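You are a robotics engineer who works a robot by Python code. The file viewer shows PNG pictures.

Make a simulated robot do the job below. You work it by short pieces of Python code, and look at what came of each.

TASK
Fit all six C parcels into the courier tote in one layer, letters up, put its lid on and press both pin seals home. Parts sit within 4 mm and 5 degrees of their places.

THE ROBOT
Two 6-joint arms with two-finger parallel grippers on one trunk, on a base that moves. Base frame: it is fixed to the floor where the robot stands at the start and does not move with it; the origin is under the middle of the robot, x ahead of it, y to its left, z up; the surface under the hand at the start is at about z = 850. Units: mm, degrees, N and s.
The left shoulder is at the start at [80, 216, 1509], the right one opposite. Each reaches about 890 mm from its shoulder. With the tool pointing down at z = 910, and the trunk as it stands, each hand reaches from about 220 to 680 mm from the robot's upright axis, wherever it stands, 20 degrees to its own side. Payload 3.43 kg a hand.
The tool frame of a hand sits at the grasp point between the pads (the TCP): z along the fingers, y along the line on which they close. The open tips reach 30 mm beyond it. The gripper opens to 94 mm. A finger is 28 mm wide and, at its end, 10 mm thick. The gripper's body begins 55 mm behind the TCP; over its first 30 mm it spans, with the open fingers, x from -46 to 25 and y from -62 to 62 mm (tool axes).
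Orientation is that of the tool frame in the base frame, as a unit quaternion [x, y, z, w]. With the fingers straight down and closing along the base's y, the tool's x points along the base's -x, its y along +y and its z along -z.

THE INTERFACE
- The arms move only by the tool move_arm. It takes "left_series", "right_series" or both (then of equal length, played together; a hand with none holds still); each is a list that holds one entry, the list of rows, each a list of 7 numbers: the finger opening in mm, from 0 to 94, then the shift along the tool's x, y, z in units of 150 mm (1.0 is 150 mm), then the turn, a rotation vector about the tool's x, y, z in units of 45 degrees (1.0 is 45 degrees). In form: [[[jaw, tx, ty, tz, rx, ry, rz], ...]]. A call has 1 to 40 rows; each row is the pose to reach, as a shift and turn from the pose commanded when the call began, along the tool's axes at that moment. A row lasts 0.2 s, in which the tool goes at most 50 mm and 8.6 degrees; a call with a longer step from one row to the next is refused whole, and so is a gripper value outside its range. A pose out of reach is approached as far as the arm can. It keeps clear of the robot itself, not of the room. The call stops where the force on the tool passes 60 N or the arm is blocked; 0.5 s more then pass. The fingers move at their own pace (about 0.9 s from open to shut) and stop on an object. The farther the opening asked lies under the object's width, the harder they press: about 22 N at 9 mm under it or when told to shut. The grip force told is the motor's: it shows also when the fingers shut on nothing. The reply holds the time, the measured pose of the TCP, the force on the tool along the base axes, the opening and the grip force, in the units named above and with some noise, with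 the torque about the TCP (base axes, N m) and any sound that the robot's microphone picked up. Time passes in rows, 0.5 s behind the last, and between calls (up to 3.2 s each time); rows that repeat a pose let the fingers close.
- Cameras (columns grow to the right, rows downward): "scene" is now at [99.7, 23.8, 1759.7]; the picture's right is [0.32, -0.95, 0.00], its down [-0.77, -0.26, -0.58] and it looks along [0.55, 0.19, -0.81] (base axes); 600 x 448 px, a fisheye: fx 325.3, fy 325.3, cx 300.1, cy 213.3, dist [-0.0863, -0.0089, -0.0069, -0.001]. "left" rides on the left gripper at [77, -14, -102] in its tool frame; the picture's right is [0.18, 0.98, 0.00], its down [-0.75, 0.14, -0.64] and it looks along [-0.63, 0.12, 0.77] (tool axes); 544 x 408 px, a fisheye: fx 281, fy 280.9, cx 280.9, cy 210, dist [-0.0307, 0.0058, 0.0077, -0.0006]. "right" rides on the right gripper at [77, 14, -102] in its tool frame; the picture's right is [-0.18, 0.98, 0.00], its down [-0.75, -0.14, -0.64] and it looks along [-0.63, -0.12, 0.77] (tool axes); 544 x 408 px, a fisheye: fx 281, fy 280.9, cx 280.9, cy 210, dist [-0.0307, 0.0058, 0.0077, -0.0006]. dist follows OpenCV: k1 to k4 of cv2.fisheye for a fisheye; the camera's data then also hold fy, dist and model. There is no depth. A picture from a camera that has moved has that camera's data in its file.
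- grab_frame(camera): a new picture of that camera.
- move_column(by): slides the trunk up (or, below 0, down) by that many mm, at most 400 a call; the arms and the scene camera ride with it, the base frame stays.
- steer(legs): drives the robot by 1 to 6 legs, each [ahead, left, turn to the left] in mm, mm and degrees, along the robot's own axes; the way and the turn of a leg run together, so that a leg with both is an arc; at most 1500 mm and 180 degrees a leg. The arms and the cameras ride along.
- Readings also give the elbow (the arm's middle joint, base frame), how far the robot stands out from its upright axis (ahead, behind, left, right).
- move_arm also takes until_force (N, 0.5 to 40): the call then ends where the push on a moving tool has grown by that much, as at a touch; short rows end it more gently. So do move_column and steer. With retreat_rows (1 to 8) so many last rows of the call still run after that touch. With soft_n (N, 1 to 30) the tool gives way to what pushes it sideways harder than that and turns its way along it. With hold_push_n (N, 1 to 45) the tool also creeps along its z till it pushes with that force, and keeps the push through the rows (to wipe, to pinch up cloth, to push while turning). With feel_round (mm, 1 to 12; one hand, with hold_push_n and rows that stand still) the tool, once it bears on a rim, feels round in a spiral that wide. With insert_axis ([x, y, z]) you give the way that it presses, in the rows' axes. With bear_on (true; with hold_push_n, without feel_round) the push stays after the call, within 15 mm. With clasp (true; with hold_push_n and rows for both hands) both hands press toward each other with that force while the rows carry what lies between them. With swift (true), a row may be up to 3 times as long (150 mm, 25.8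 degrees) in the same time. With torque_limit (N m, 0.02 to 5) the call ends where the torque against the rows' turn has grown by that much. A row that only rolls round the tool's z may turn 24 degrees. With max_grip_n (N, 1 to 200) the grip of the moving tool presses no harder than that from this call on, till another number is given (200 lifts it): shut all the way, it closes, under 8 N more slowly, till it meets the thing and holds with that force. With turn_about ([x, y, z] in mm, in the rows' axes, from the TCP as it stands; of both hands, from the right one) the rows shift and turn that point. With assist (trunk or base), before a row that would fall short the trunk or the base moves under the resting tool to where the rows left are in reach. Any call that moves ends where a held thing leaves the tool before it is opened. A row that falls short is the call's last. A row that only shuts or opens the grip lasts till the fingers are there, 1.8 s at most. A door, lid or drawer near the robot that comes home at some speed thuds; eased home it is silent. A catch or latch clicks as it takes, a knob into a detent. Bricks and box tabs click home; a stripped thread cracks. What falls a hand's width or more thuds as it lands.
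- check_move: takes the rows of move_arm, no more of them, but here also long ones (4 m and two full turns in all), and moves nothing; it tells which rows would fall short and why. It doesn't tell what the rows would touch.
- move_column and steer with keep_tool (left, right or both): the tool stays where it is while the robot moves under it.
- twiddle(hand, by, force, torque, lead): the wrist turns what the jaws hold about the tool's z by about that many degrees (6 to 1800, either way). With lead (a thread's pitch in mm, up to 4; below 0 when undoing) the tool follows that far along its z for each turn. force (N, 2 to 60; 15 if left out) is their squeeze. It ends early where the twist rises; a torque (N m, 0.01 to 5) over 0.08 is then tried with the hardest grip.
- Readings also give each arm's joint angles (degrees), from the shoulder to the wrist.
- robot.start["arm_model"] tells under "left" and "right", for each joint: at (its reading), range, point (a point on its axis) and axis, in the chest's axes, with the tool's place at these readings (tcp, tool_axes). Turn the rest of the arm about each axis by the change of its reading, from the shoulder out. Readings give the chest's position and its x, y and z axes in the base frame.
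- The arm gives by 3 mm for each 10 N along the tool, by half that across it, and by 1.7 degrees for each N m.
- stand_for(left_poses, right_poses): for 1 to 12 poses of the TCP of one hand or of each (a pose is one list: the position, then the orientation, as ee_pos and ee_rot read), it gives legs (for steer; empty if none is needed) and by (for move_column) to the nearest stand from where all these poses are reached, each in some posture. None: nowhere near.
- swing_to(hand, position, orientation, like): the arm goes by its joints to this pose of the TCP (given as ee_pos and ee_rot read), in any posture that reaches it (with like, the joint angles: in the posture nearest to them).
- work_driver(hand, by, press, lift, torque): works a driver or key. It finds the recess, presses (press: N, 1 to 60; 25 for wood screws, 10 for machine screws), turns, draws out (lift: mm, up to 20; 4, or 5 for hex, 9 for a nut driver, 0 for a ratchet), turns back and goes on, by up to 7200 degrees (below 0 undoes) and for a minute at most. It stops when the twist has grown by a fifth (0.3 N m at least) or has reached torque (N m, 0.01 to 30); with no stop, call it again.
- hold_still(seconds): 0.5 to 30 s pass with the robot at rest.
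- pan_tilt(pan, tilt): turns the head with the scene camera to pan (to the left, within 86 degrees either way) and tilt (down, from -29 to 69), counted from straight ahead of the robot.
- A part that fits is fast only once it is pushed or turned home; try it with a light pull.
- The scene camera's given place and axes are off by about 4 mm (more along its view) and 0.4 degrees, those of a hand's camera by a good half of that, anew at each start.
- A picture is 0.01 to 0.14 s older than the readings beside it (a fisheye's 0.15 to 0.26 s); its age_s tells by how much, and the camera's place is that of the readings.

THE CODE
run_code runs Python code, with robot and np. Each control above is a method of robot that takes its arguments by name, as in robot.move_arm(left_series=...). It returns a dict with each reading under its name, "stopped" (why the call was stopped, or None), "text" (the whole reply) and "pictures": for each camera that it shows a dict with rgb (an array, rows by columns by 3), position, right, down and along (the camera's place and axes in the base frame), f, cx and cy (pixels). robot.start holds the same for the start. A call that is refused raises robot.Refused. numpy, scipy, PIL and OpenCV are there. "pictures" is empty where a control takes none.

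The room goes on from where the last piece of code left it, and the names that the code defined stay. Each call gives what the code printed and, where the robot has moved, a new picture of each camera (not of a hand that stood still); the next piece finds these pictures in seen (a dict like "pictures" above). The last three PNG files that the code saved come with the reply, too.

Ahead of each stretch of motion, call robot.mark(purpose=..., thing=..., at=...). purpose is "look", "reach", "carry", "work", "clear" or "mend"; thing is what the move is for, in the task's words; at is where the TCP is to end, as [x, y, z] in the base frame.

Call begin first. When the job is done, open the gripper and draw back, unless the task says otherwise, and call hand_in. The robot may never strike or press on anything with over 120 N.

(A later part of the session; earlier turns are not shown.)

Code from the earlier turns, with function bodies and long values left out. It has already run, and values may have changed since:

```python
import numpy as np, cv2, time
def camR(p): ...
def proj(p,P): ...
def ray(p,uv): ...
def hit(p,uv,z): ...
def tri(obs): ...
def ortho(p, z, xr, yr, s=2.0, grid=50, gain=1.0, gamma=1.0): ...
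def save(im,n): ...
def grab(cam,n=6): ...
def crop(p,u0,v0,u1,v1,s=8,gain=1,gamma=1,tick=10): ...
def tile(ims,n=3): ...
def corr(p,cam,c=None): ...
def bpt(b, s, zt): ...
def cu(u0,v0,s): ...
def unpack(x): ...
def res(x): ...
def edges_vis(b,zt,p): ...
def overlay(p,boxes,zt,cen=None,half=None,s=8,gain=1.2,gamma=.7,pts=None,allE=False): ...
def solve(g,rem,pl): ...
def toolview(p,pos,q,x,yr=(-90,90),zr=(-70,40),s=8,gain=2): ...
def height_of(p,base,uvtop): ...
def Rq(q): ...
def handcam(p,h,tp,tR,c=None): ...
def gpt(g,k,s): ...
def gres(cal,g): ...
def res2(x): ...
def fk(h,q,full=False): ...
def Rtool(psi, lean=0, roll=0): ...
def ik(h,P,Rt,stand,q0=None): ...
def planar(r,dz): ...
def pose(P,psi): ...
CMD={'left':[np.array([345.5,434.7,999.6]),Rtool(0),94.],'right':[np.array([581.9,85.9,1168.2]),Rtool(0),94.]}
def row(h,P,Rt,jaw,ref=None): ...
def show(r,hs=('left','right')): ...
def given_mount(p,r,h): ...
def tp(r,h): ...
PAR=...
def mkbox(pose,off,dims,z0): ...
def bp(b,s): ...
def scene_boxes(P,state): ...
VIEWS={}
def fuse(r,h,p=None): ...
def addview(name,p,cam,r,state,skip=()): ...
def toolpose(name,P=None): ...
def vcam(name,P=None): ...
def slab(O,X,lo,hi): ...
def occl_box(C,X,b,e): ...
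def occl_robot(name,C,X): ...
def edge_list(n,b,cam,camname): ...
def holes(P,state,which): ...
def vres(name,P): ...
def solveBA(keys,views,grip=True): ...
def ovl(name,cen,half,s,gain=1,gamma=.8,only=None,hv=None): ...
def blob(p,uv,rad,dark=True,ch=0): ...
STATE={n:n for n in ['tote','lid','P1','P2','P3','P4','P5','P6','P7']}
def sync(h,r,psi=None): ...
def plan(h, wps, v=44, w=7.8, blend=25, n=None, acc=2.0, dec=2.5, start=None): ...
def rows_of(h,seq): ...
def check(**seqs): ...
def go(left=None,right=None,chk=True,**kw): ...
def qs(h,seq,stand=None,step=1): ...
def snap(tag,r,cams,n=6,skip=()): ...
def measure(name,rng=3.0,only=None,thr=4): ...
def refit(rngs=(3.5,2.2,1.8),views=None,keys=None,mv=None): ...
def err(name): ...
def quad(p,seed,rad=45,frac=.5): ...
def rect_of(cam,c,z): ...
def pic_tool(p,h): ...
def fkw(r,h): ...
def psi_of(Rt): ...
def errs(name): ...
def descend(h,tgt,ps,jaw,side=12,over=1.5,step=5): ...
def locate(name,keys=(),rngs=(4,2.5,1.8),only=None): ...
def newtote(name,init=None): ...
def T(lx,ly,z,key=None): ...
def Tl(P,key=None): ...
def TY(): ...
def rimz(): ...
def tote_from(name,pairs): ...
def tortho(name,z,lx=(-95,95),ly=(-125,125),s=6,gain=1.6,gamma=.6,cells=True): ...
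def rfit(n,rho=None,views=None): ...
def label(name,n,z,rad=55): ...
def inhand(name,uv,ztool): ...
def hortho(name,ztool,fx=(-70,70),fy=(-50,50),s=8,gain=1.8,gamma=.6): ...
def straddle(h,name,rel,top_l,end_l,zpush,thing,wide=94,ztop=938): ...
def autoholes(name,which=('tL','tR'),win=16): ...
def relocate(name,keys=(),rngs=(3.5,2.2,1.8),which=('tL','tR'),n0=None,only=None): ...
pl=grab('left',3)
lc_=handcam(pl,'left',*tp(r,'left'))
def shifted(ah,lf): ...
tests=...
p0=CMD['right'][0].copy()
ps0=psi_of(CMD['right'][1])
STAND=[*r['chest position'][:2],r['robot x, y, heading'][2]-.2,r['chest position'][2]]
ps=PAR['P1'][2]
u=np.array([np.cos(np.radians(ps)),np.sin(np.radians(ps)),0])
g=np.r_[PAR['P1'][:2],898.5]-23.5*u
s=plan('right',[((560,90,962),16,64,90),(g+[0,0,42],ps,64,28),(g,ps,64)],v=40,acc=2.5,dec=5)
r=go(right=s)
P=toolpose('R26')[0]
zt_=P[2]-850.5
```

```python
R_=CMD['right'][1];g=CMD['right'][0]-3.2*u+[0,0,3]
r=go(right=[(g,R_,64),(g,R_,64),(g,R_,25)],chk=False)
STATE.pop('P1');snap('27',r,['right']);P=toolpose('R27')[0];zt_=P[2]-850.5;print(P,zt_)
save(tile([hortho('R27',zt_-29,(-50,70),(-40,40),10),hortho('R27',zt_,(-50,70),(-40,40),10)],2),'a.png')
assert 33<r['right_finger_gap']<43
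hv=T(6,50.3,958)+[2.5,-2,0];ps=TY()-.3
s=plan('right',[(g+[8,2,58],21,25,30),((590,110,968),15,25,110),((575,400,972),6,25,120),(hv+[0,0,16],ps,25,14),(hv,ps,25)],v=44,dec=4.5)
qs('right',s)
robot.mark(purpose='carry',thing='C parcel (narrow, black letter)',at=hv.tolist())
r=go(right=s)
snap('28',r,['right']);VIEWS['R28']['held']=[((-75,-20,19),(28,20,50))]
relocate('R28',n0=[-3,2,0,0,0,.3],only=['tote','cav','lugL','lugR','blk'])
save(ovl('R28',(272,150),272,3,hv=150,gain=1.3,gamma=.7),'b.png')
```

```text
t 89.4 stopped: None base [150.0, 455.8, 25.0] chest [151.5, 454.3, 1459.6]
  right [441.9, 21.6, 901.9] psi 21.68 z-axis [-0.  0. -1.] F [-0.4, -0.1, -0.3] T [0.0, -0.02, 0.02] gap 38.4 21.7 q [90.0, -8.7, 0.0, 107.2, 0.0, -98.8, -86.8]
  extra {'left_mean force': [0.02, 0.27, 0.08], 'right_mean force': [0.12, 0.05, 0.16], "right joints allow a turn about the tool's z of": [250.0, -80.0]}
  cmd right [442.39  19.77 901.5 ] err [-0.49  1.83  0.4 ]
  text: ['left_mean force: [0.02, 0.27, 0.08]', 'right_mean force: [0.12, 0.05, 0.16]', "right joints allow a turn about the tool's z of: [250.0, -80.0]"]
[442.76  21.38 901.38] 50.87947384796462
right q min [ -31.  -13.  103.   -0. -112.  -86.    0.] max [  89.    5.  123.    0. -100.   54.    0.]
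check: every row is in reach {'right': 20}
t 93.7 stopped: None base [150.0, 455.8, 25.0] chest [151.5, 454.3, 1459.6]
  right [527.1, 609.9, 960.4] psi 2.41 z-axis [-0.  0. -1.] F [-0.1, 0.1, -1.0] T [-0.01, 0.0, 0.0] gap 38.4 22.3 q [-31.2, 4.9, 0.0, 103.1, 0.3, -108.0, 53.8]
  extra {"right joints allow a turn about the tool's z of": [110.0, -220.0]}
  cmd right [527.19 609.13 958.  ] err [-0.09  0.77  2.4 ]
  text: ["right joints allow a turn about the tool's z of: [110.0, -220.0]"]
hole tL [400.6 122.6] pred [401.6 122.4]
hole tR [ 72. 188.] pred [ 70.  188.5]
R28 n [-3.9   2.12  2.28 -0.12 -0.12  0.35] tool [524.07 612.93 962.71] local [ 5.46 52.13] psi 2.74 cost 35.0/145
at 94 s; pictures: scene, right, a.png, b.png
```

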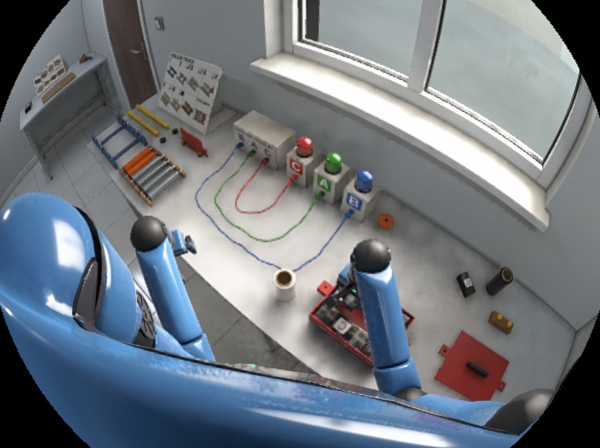

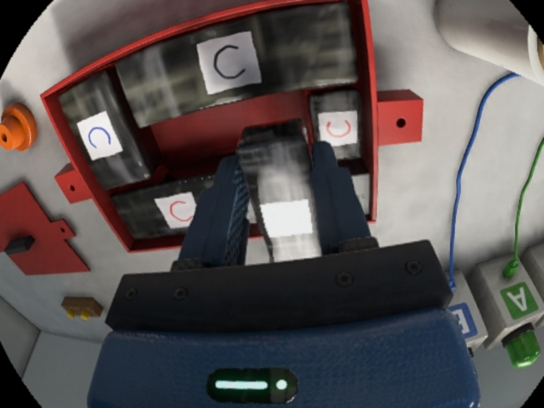

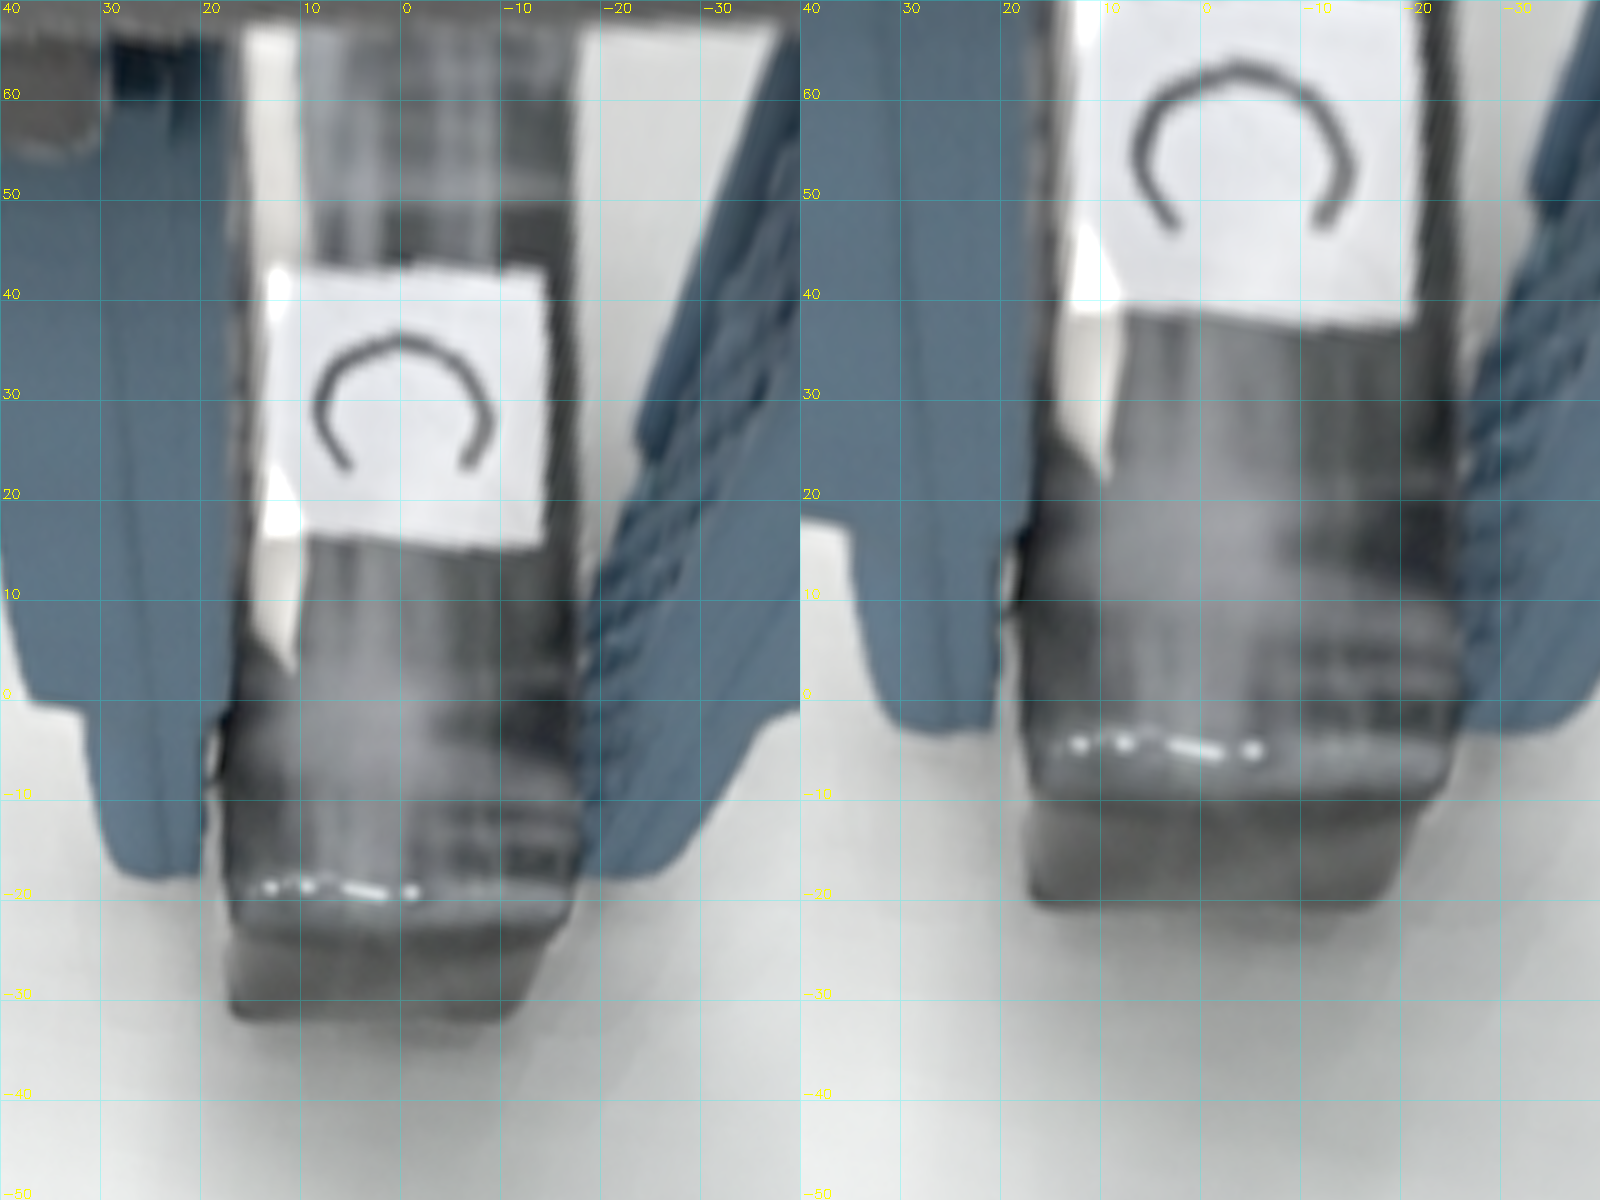

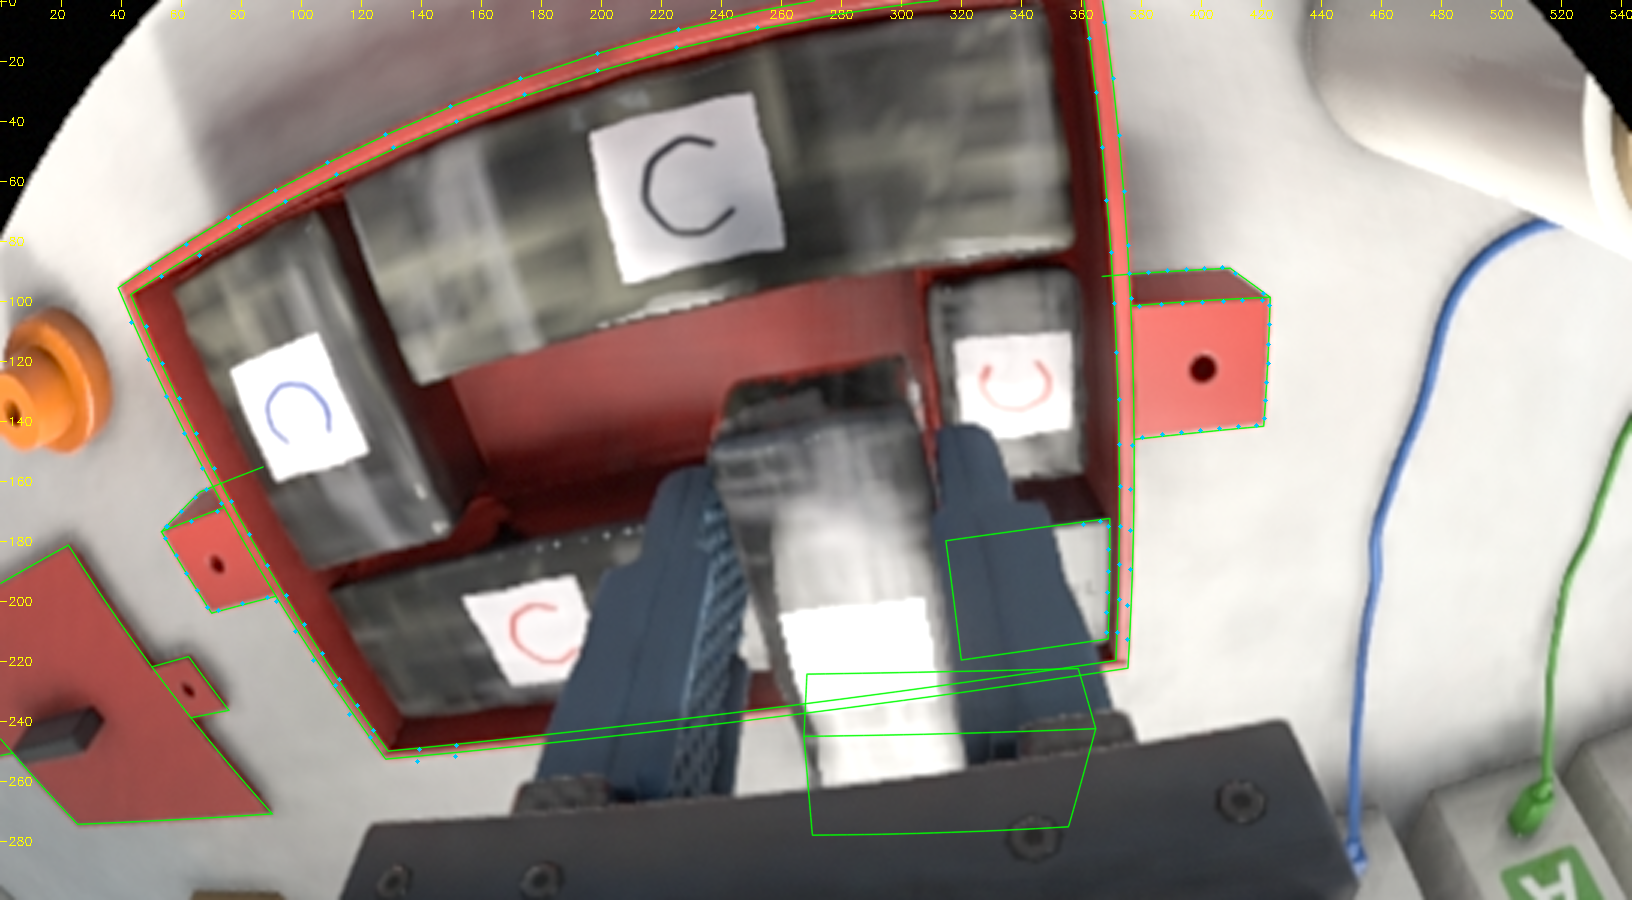

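```python
save(tile([crop(VIEWS[v]['p'],220,110,340,270,6,1.0,.8) for v in('R27','R28')],2),'a.png')
p0=CMD['right'][0].copy();R_=Rtool(psi_of(CMD['right'][1])-.15)
zs=[-2,-5,-9,-14,-19,-24,-29,-34,-39,-42.5,-45,-46.5,-47.5];f=[.5,1,1,1,1,1,1,1,1,1,1,1,1]
s=[(p0+[-3.2*a,-2*a,z],R_,25) for a,z in zip(f,zs)]
robot.mark(purpose='carry',thing='C parcel (narrow, black letter)',at=s[-1][0].tolist())
r=go(right=s,until_force=2.5)
if r['stopped']: CMD['right'][0][:2]=s[-1][0][:2];CMD['right'][0][2]-=1.5
snap('29',r,['right']);VIEWS['R29']['held']=[((-78,-20,19),(25,20,51))]
relocate('R29',n0=PAR['n_R28']*[1,1,0,1,1,1],which=('tL',),only=['tote','cav','lugL','lugR','blk'])
save(ovl('R29',(272,150),272,3,hv=150,gain=1.3,gamma=.7),'b.png')
```

```text
check: every row is in reach {'right': 13}
t 96.8 stopped: stopped in row 13 (right hand): the force on the tool changed by as much as was asked; the commanded pose now lies on the row's line, as far along as the tool got base [150.0, 455.8, 25.0] chest [151.7, 455.0, 1460.0]
  right [523.0, 607.6, 915.6] psi 2.29 z-axis [-0.    0.01 -1.  ] F [-0.2, -0.1, -2.0] T [-0.01, 0.0, 0.04] gap 38.4 21.9 q [-31.4, 3.2, 0.0, 97.3, 0.3, -100.3, 54.1]
  extra {"right joints allow a turn about the tool's z of": [110.0, -220.0], 'stopped in row 13 (right hand)': "the force on the tool changed by as much as was asked; the commanded pose now lies on the row's line, as far along as the tool got"}
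  cmd right [523.  607.6 915.6] err [0. 0. 0.]
  text: ["right joints allow a turn about the tool's z of: [110.0, -220.0]", "stopped in row 13 (right hand): the force on the tool changed by as much as was asked; the commanded pose now lies on the row's line, as far along as the tool got"]
hole tL [435.  163.1] pred [433.6 164.4]
R29 n [-2.64  1.78 -0.56 -0.09 -0.06  0.38] tool [520.79 610.05 914.96] local [ 2.06 49.39] psi 2.72 cost 37.0/133
at 97 s; pictures: scene, right, a.png, b.png
```

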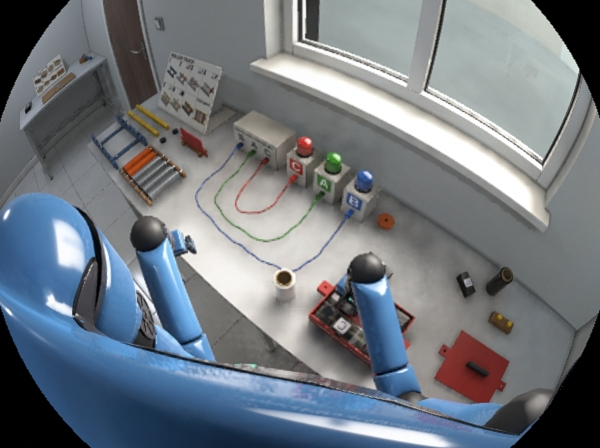

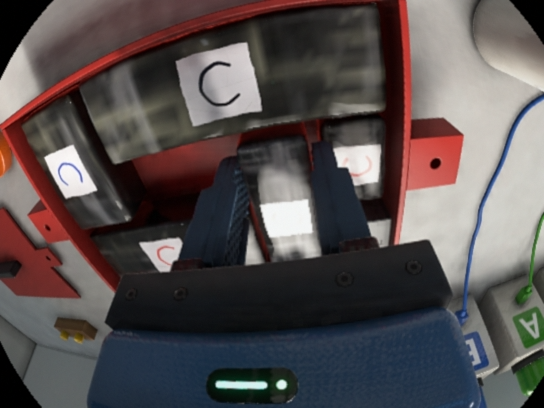

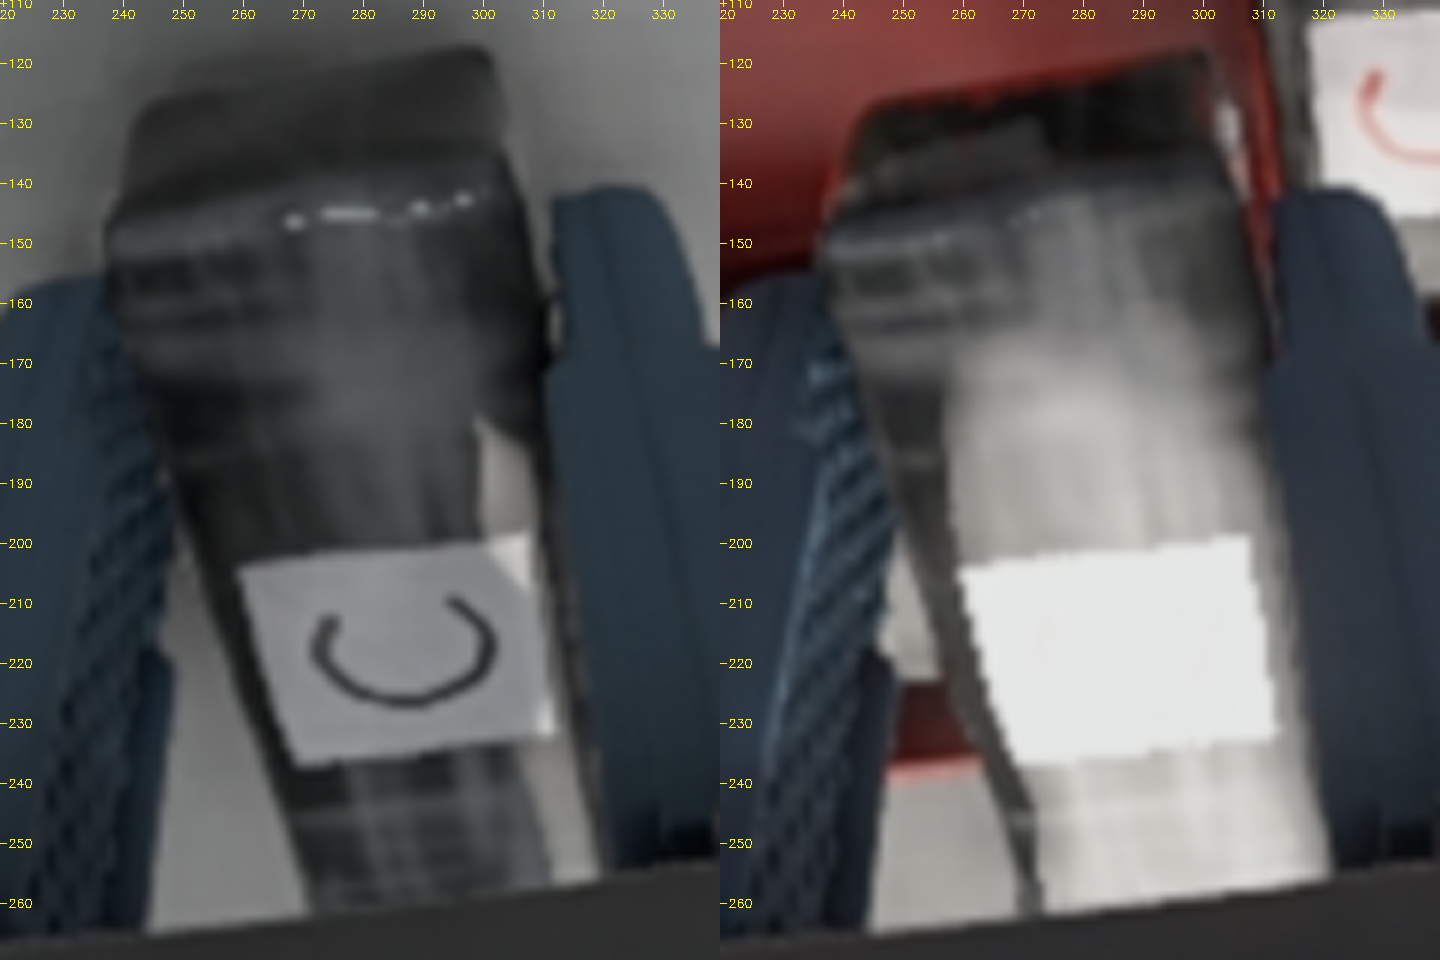

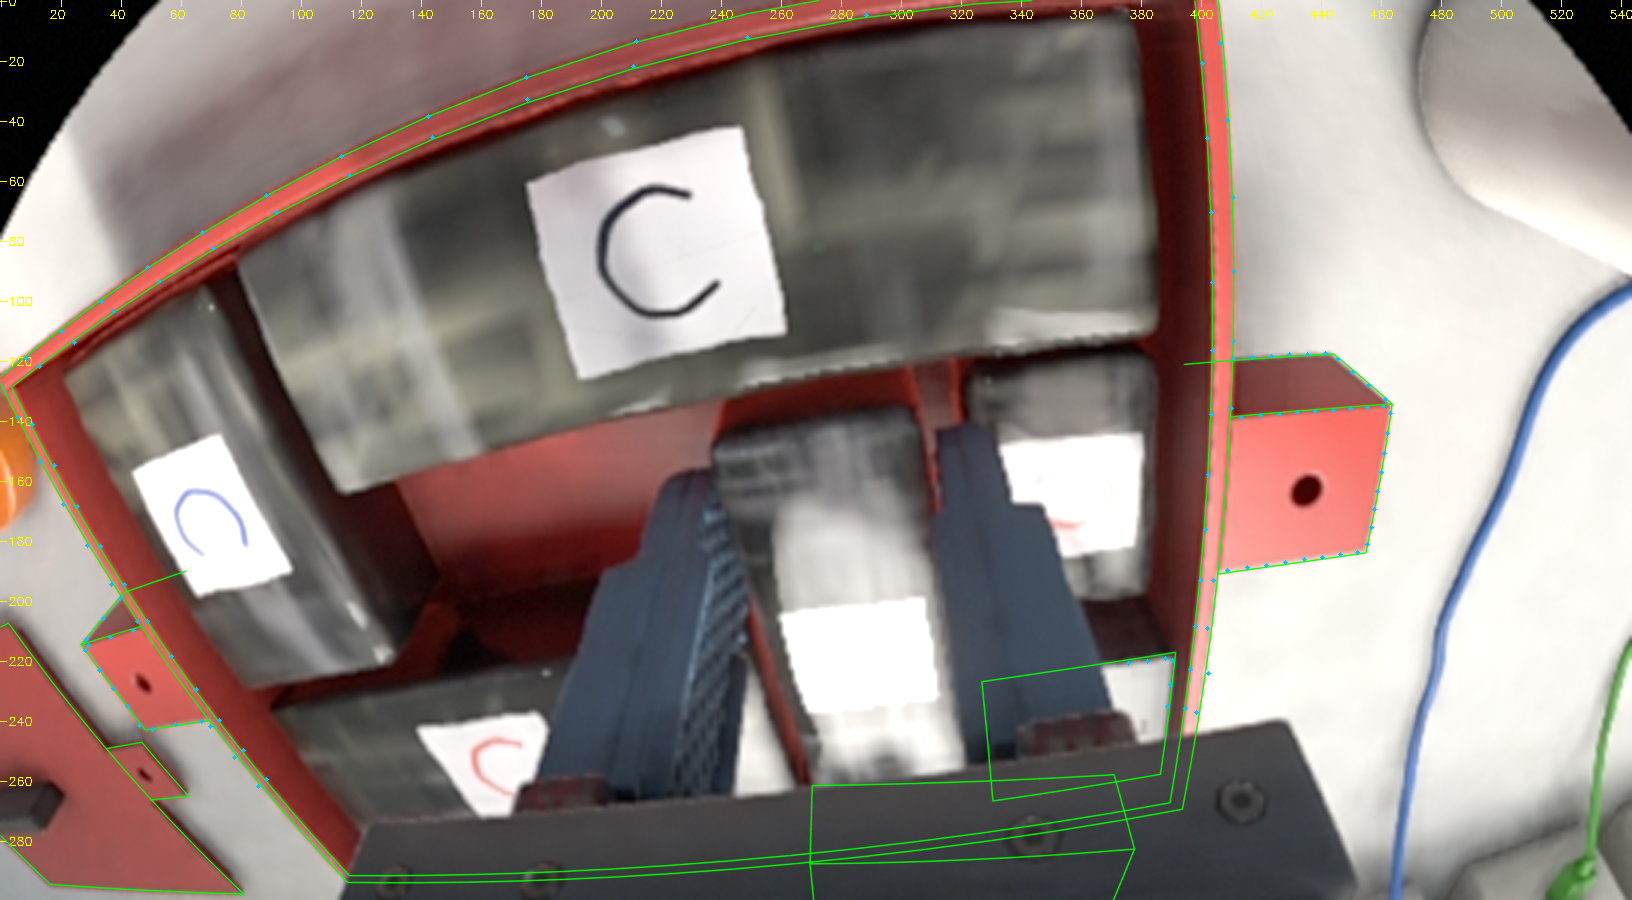

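```python
CMD['right'][0]=np.array([523.99,607.13,913.0]);R_=CMD['right'][1];p0=CMD['right'][0]+[1.8,2.6,.3]
robot.mark(purpose='carry',thing='C parcel (narrow, black letter)',at=p0.tolist())
r=go(right=[(p0,R_,25),(p0,R_,25),(p0,R_,45)],chk=False)
snap('30',r,['right']);VIEWS['R30']['held']=[((-78,-20,28),(25,20,59))]
relocate('R30',n0=PAR['n_R29'],which=('tL',),only=['tote','cav','lugL','lugR','blk'])
save(tortho('R30',885,(-60,70),(-70,125),7,gain=1.1),'a.png')
for vn in ('R1','L2','L3'): print(vn,label(vn,'P4',878.5,22))
```

```text
t 97.9 stopped: None base [150.0, 455.8, 25.0] chest [151.3, 454.8, 1460.1]
  right [525.0, 610.7, 916.7] psi 1.95 z-axis [-0.  0. -1.] F [-0.3, 0.9, -0.5] T [-0.01, 0.03, 0.0] gap 45.6 0.1 q [-31.4, 3.8, 0.0, 96.6, 0.3, -100.2, 54.4]
  extra {'left_mean force': [-0.21, -0.19, -0.15], 'right_mean force': [-0.15, 0.16, -0.23], "right joints allow a turn about the tool's z of": [110.0, -220.0]}
  cmd right [525.79 609.73 913.3 ] err [-0.79  0.97  3.4 ]
  text: ['left_mean force: [-0.21, -0.19, -0.15]', 'right_mean force: [-0.15, 0.16, -0.23]', "right joints allow a turn about the tool's z of: [110.0, -220.0]"]
hole tL [430.1 159.3] pred [431.1 158.9]
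R30 n [-2.65  2.44 -0.61 -0.05 -0.19  0.43] tool [522.42 613.06 915.78] local [ 3.82 52.33] psi 2.37 cost 29.6/126
R1 (array([831.22, 362.95]), np.float64(26.348731131911183), ((27.17390251159668, 27.359838485717773), 57.27524948120117))
L2 (array([830.85, 362.11]), np.float64(26.62309187508262), ((27.125961303710938, 27.554370880126953), 57.28343963623047))
L3 (array([831.28, 361.97]), np.float64(26.845340281699105), ((27.3317813873291, 27.956710815429688), 57.81113052368164))
at 98 s; pictures: scene, right, a.png
```

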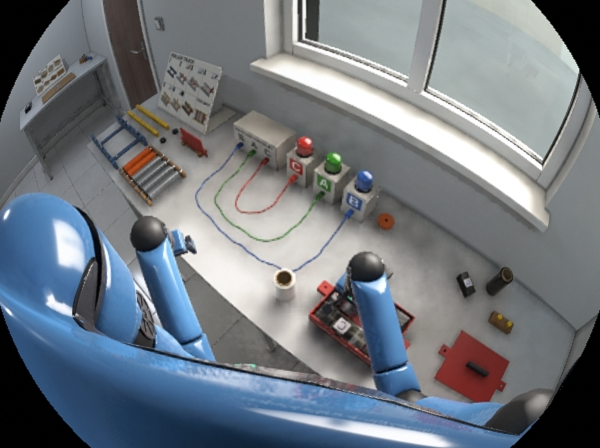

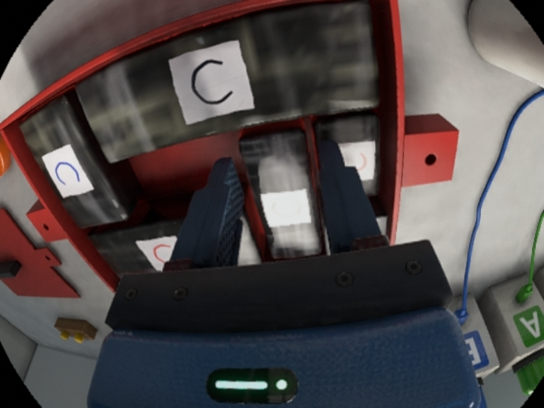

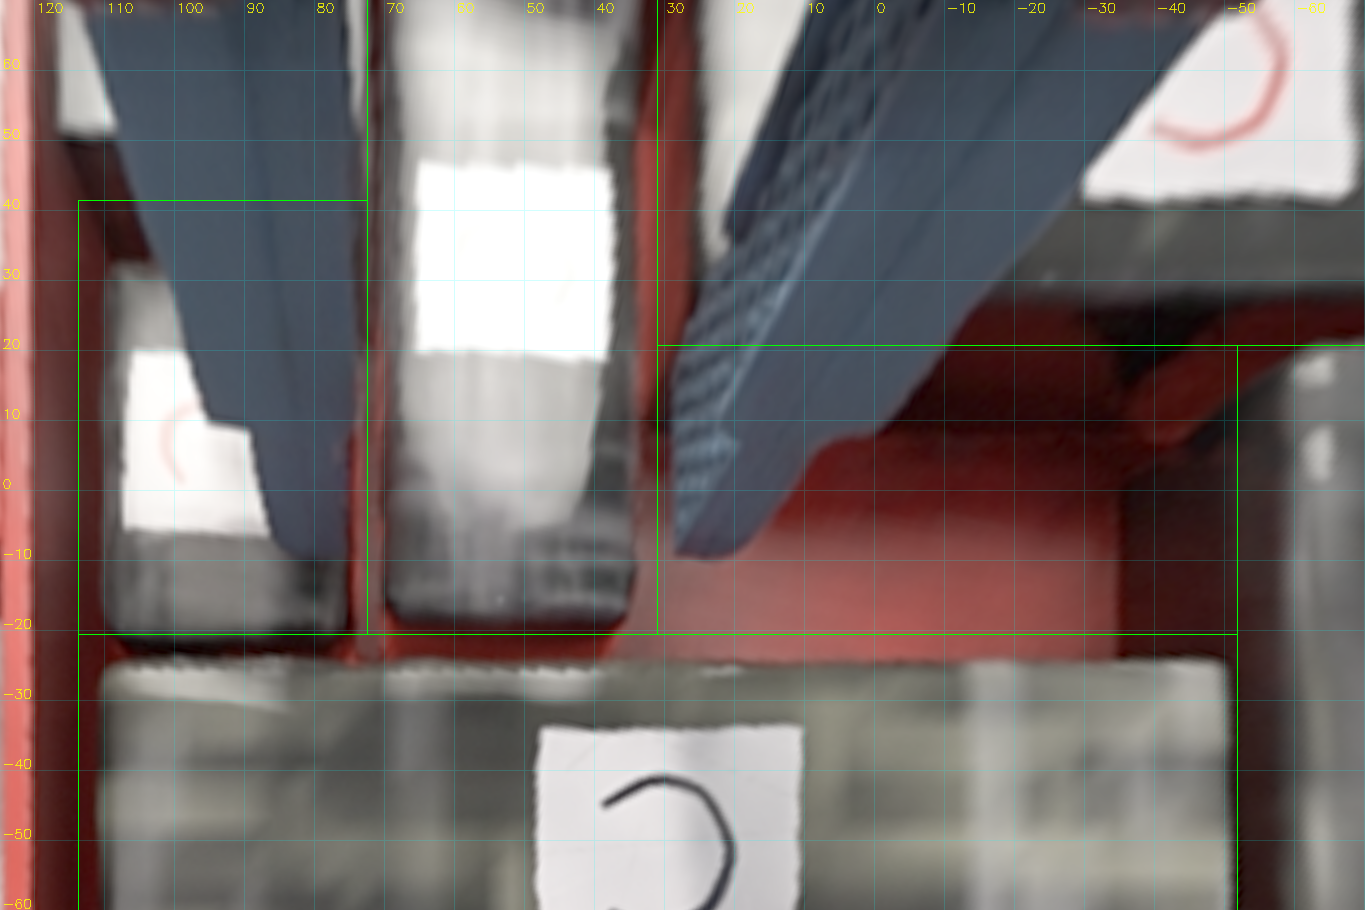

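```python
p0=CMD['right'][0].copy();ps0=psi_of(CMD['right'][1]);ps=57;g=np.array([831.5,363.5,900.3])
s=plan('right',[(p0+[0,0,45],ps0,45,20),((720,455,962),35,64,100),(g+[0,0,42],ps,64,28),(g,ps,64)],v=44,acc=2.5,dec=5)
s=[(a,b,45 if i<4 else j) for i,(a,b,j) in enumerate(s)]
qs('right',s)
robot.mark(purpose='reach',thing='C parcel (small, blue letter)',at=g.tolist())
r=go(right=s)
snap('31',r,['right']);P=toolpose('R31')[0];zt_=P[2]-850.5;print(P,zt_)
save(tile([hortho('R31',zt_-28,(-55,55),(-40,40),10),hortho('R31',zt_,(-55,55),(-40,40),10)],2),'a.png')
for H in (26,28,30): print(H,label('R31','P4',850.5+H,45))
```

```text
right q min [ -32.    4.   58.   -0. -108.  -49.    0.] max [ 17.  29. 103.   0. -87.  54.   0.]
check: every row is in reach {'right': 15}
t 101.4 stopped: None base [150.0, 455.8, 25.0] chest [151.4, 454.7, 1460.0]
  right [830.5, 362.9, 900.0] psi 56.82 z-axis [-0.    0.01 -1.  ] F [-0.3, 0.1, -0.9] T [0.03, -0.04, -0.02] gap 64.2 0.1 q [17.4, 28.4, 0.0, 58.8, 0.3, -87.2, -49.2]
  extra {"right joints allow a turn about the tool's z of": [220.0, -120.0]}
  cmd right [831.5 363.5 900.3] err [-1.  -0.6 -0.3]
  text: ["right joints allow a turn about the tool's z of: [220.0, -120.0]"]
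[831.11 363.06 900.17] 49.67101237693828
26 (array([831.88, 363.99]), np.float64(24.76732389199113), ((26.641822814941406, 27.390823364257812), 56.071693420410156))
28 (array([831.26, 363.34]), np.float64(23.881406669720835), ((26.186725616455078, 26.94784164428711), 56.036659240722656))
30 (array([831.14, 362.56]), np.float64(22.37662819436834), ((25.728506088256836, 26.49224090576172), 56.0390625))
at 101 s; pictures: scene, right, a.png
```

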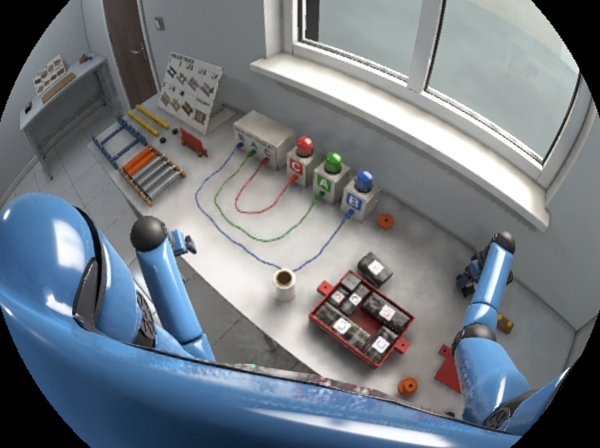

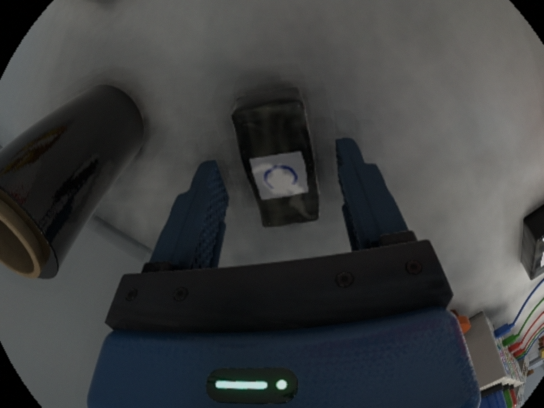

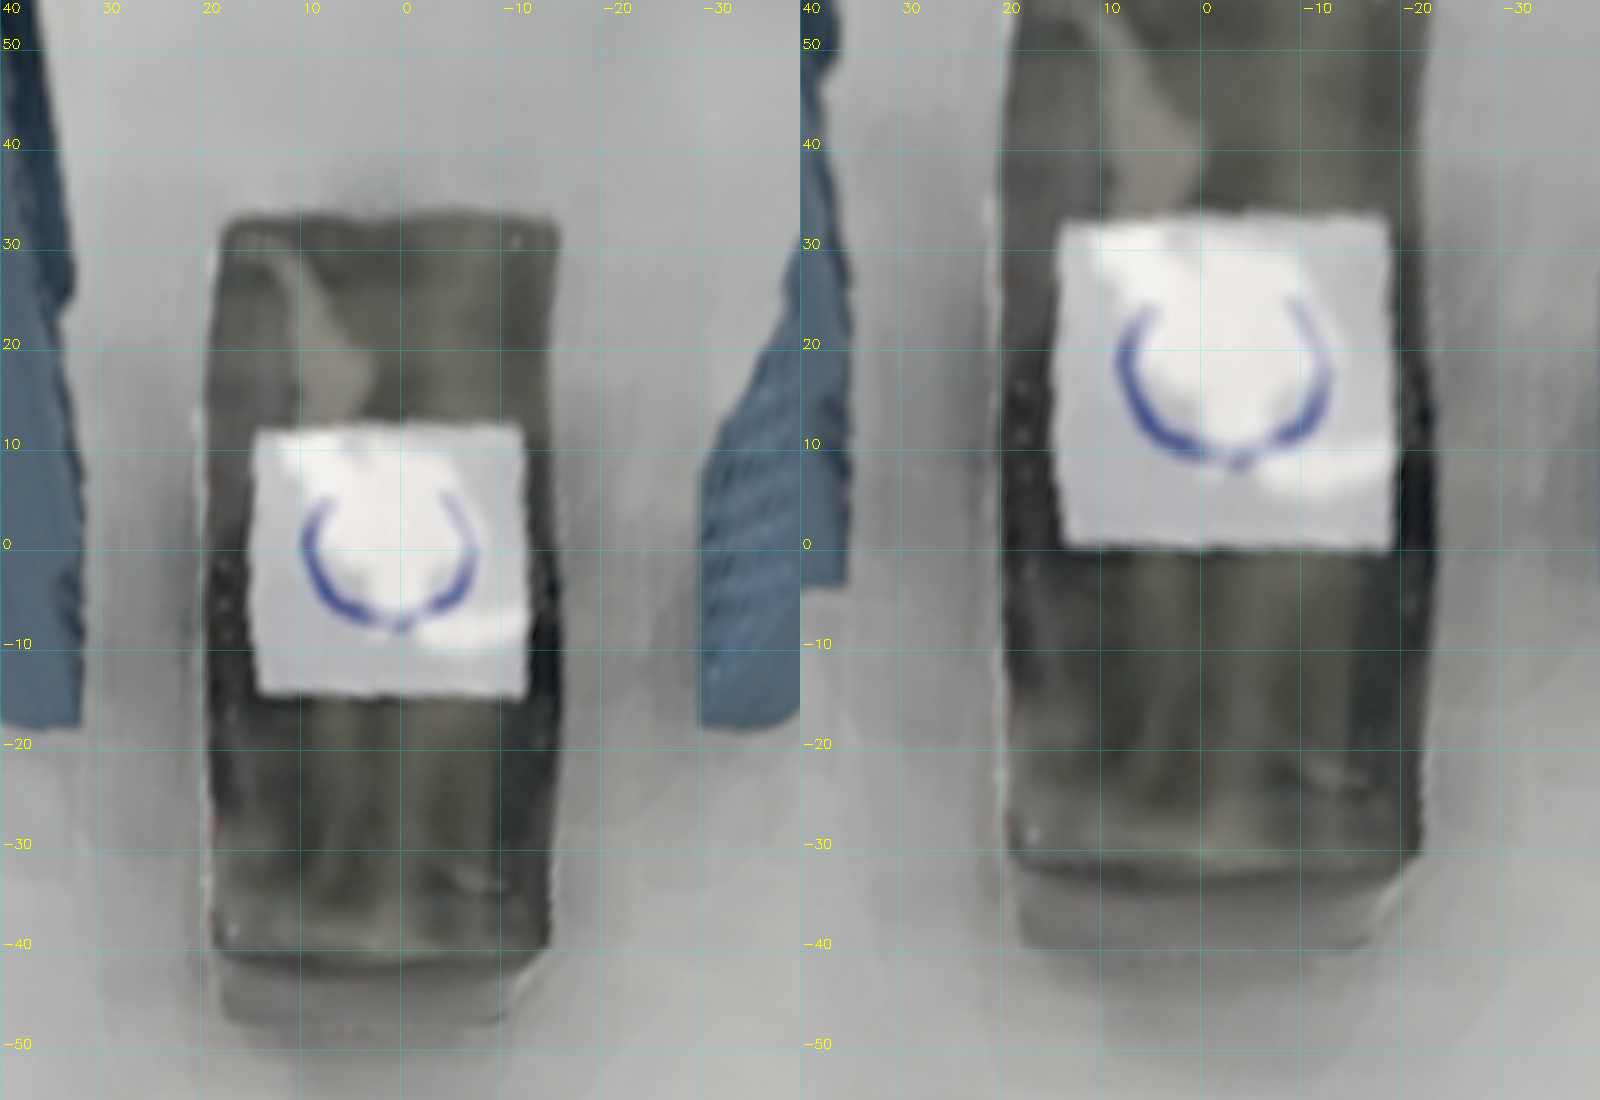

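```python
g=CMD['right'][0].copy();R_=CMD['right'][1]
r=go(right=[(g,R_,25)],chk=False)
STATE.pop('P4');snap('32',r,['right']);P=toolpose('R32')[0];zt_=P[2]-850.5;print(zt_)
save(tile([hortho('R32',zt_-28,(-55,55),(-35,35),9),hortho('R32',zt_,(-55,55),(-35,35),9)],2),'a.png')
assert 33<r['right_finger_gap']<43
hv=T(-.3,-8.9,946)+[1.5,-1,0];ps=90+TY()-.3
s=plan('right',[(g+[-14,8,62],58,25,36),(hv+[0,0,26],ps,25,22),(hv,ps,25)],v=42,dec=5)
qs('right',s);print([np.round(q[0]) for q in s])
robot.mark(purpose='carry',thing='C parcel (small, blue letter)',at=hv.tolist())
r=go(right=s)
snap('33',r,['right']);VIEWS['R33']['held']=[((-39,-20,20),(43,20,50))]
relocate('R33',n0=[-1.5,1,0,0,0,.3],rngs=(5,3,2),only=['tote','cav','lugL','lugR','blk','P7'])
save(ovl('R33',(272,150),272,3,hv=150,gain=1.3,gamma=.7),'b.png')
save(tortho('R33',888,(-95,95),(-100,125),6,gain=1.1),'c.png')
```

```text
t 102.3 stopped: None base [150.0, 455.8, 25.0] chest [151.5, 454.7, 1460.0]
  right [830.9, 363.1, 900.4] psi 56.82 z-axis [-0.    0.01 -1.  ] F [-0.3, -0.5, 0.1] T [0.0, -0.05, 0.0] gap 37.8 22.1 q [17.3, 28.4, 0.0, 58.8, 0.3, -87.2, -49.2]
  extra {'left_mean force': [0.03, -0.34, -0.07], 'right_mean force': [-0.03, -0.09, 0.27], "right joints allow a turn about the tool's z of": [220.0, -120.0]}
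  cmd right [831.5 363.5 900.3] err [-0.6 -0.4  0.1]
  text: ['left_mean force: [0.03, -0.34, -0.07]', 'right_mean force: [-0.03, -0.09, 0.27]', "right joints allow a turn about the tool's z of: [220.0, -120.0]"]
50.08105369592249
right q min [ -26.   -3.   61.   -0. -111.  -50.    0.] max [ 17.  28. 113.   0. -89. -41.   0.]
[array([829., 365., 910.]), array([822., 369., 939.]), array([797., 384., 962.]), array([762., 405., 964.]), array([728., 426., 965.]), array([694., 447., 966.]), array([659., 468., 968.]), array([625., 488., 969.]), array([591., 509., 970.]), array([560., 528., 971.]), array([536., 542., 971.]), array([524., 550., 962.]), array([523., 551., 950.]), array([523., 551., 946.])]
check: every row is in reach {'right': 14}
t 105.7 stopped: None base [150.0, 455.8, 25.0] chest [151.3, 454.9, 1460.0]
  right [523.6, 551.6, 948.5] psi 91.94 z-axis [-0.    0.01 -1.  ] F [-0.8, -1.3, -0.6] T [0.0, 0.02, 0.03] gap 37.8 22.1 q [-26.1, -3.3, 0.0, 110.4, 0.3, -106.8, -41.0]
  extra {"right joints allow a turn about the tool's z of": [210.0, -130.0]}
  cmd right [522.54 550.71 946.  ] err [1.06 0.89 2.5 ]
  text: ["right joints allow a turn about the tool's z of: [210.0, -130.0]"]
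R33 n [-2.71  0.84 -1.8   0.16 -0.56  0.13] tool [520.37 552.53 946.6 ] local [-0.94 -8.05] psi 92.16 cost 25.5/88
at 106 s; pictures: scene, right, a.png, b.png, c.png
```

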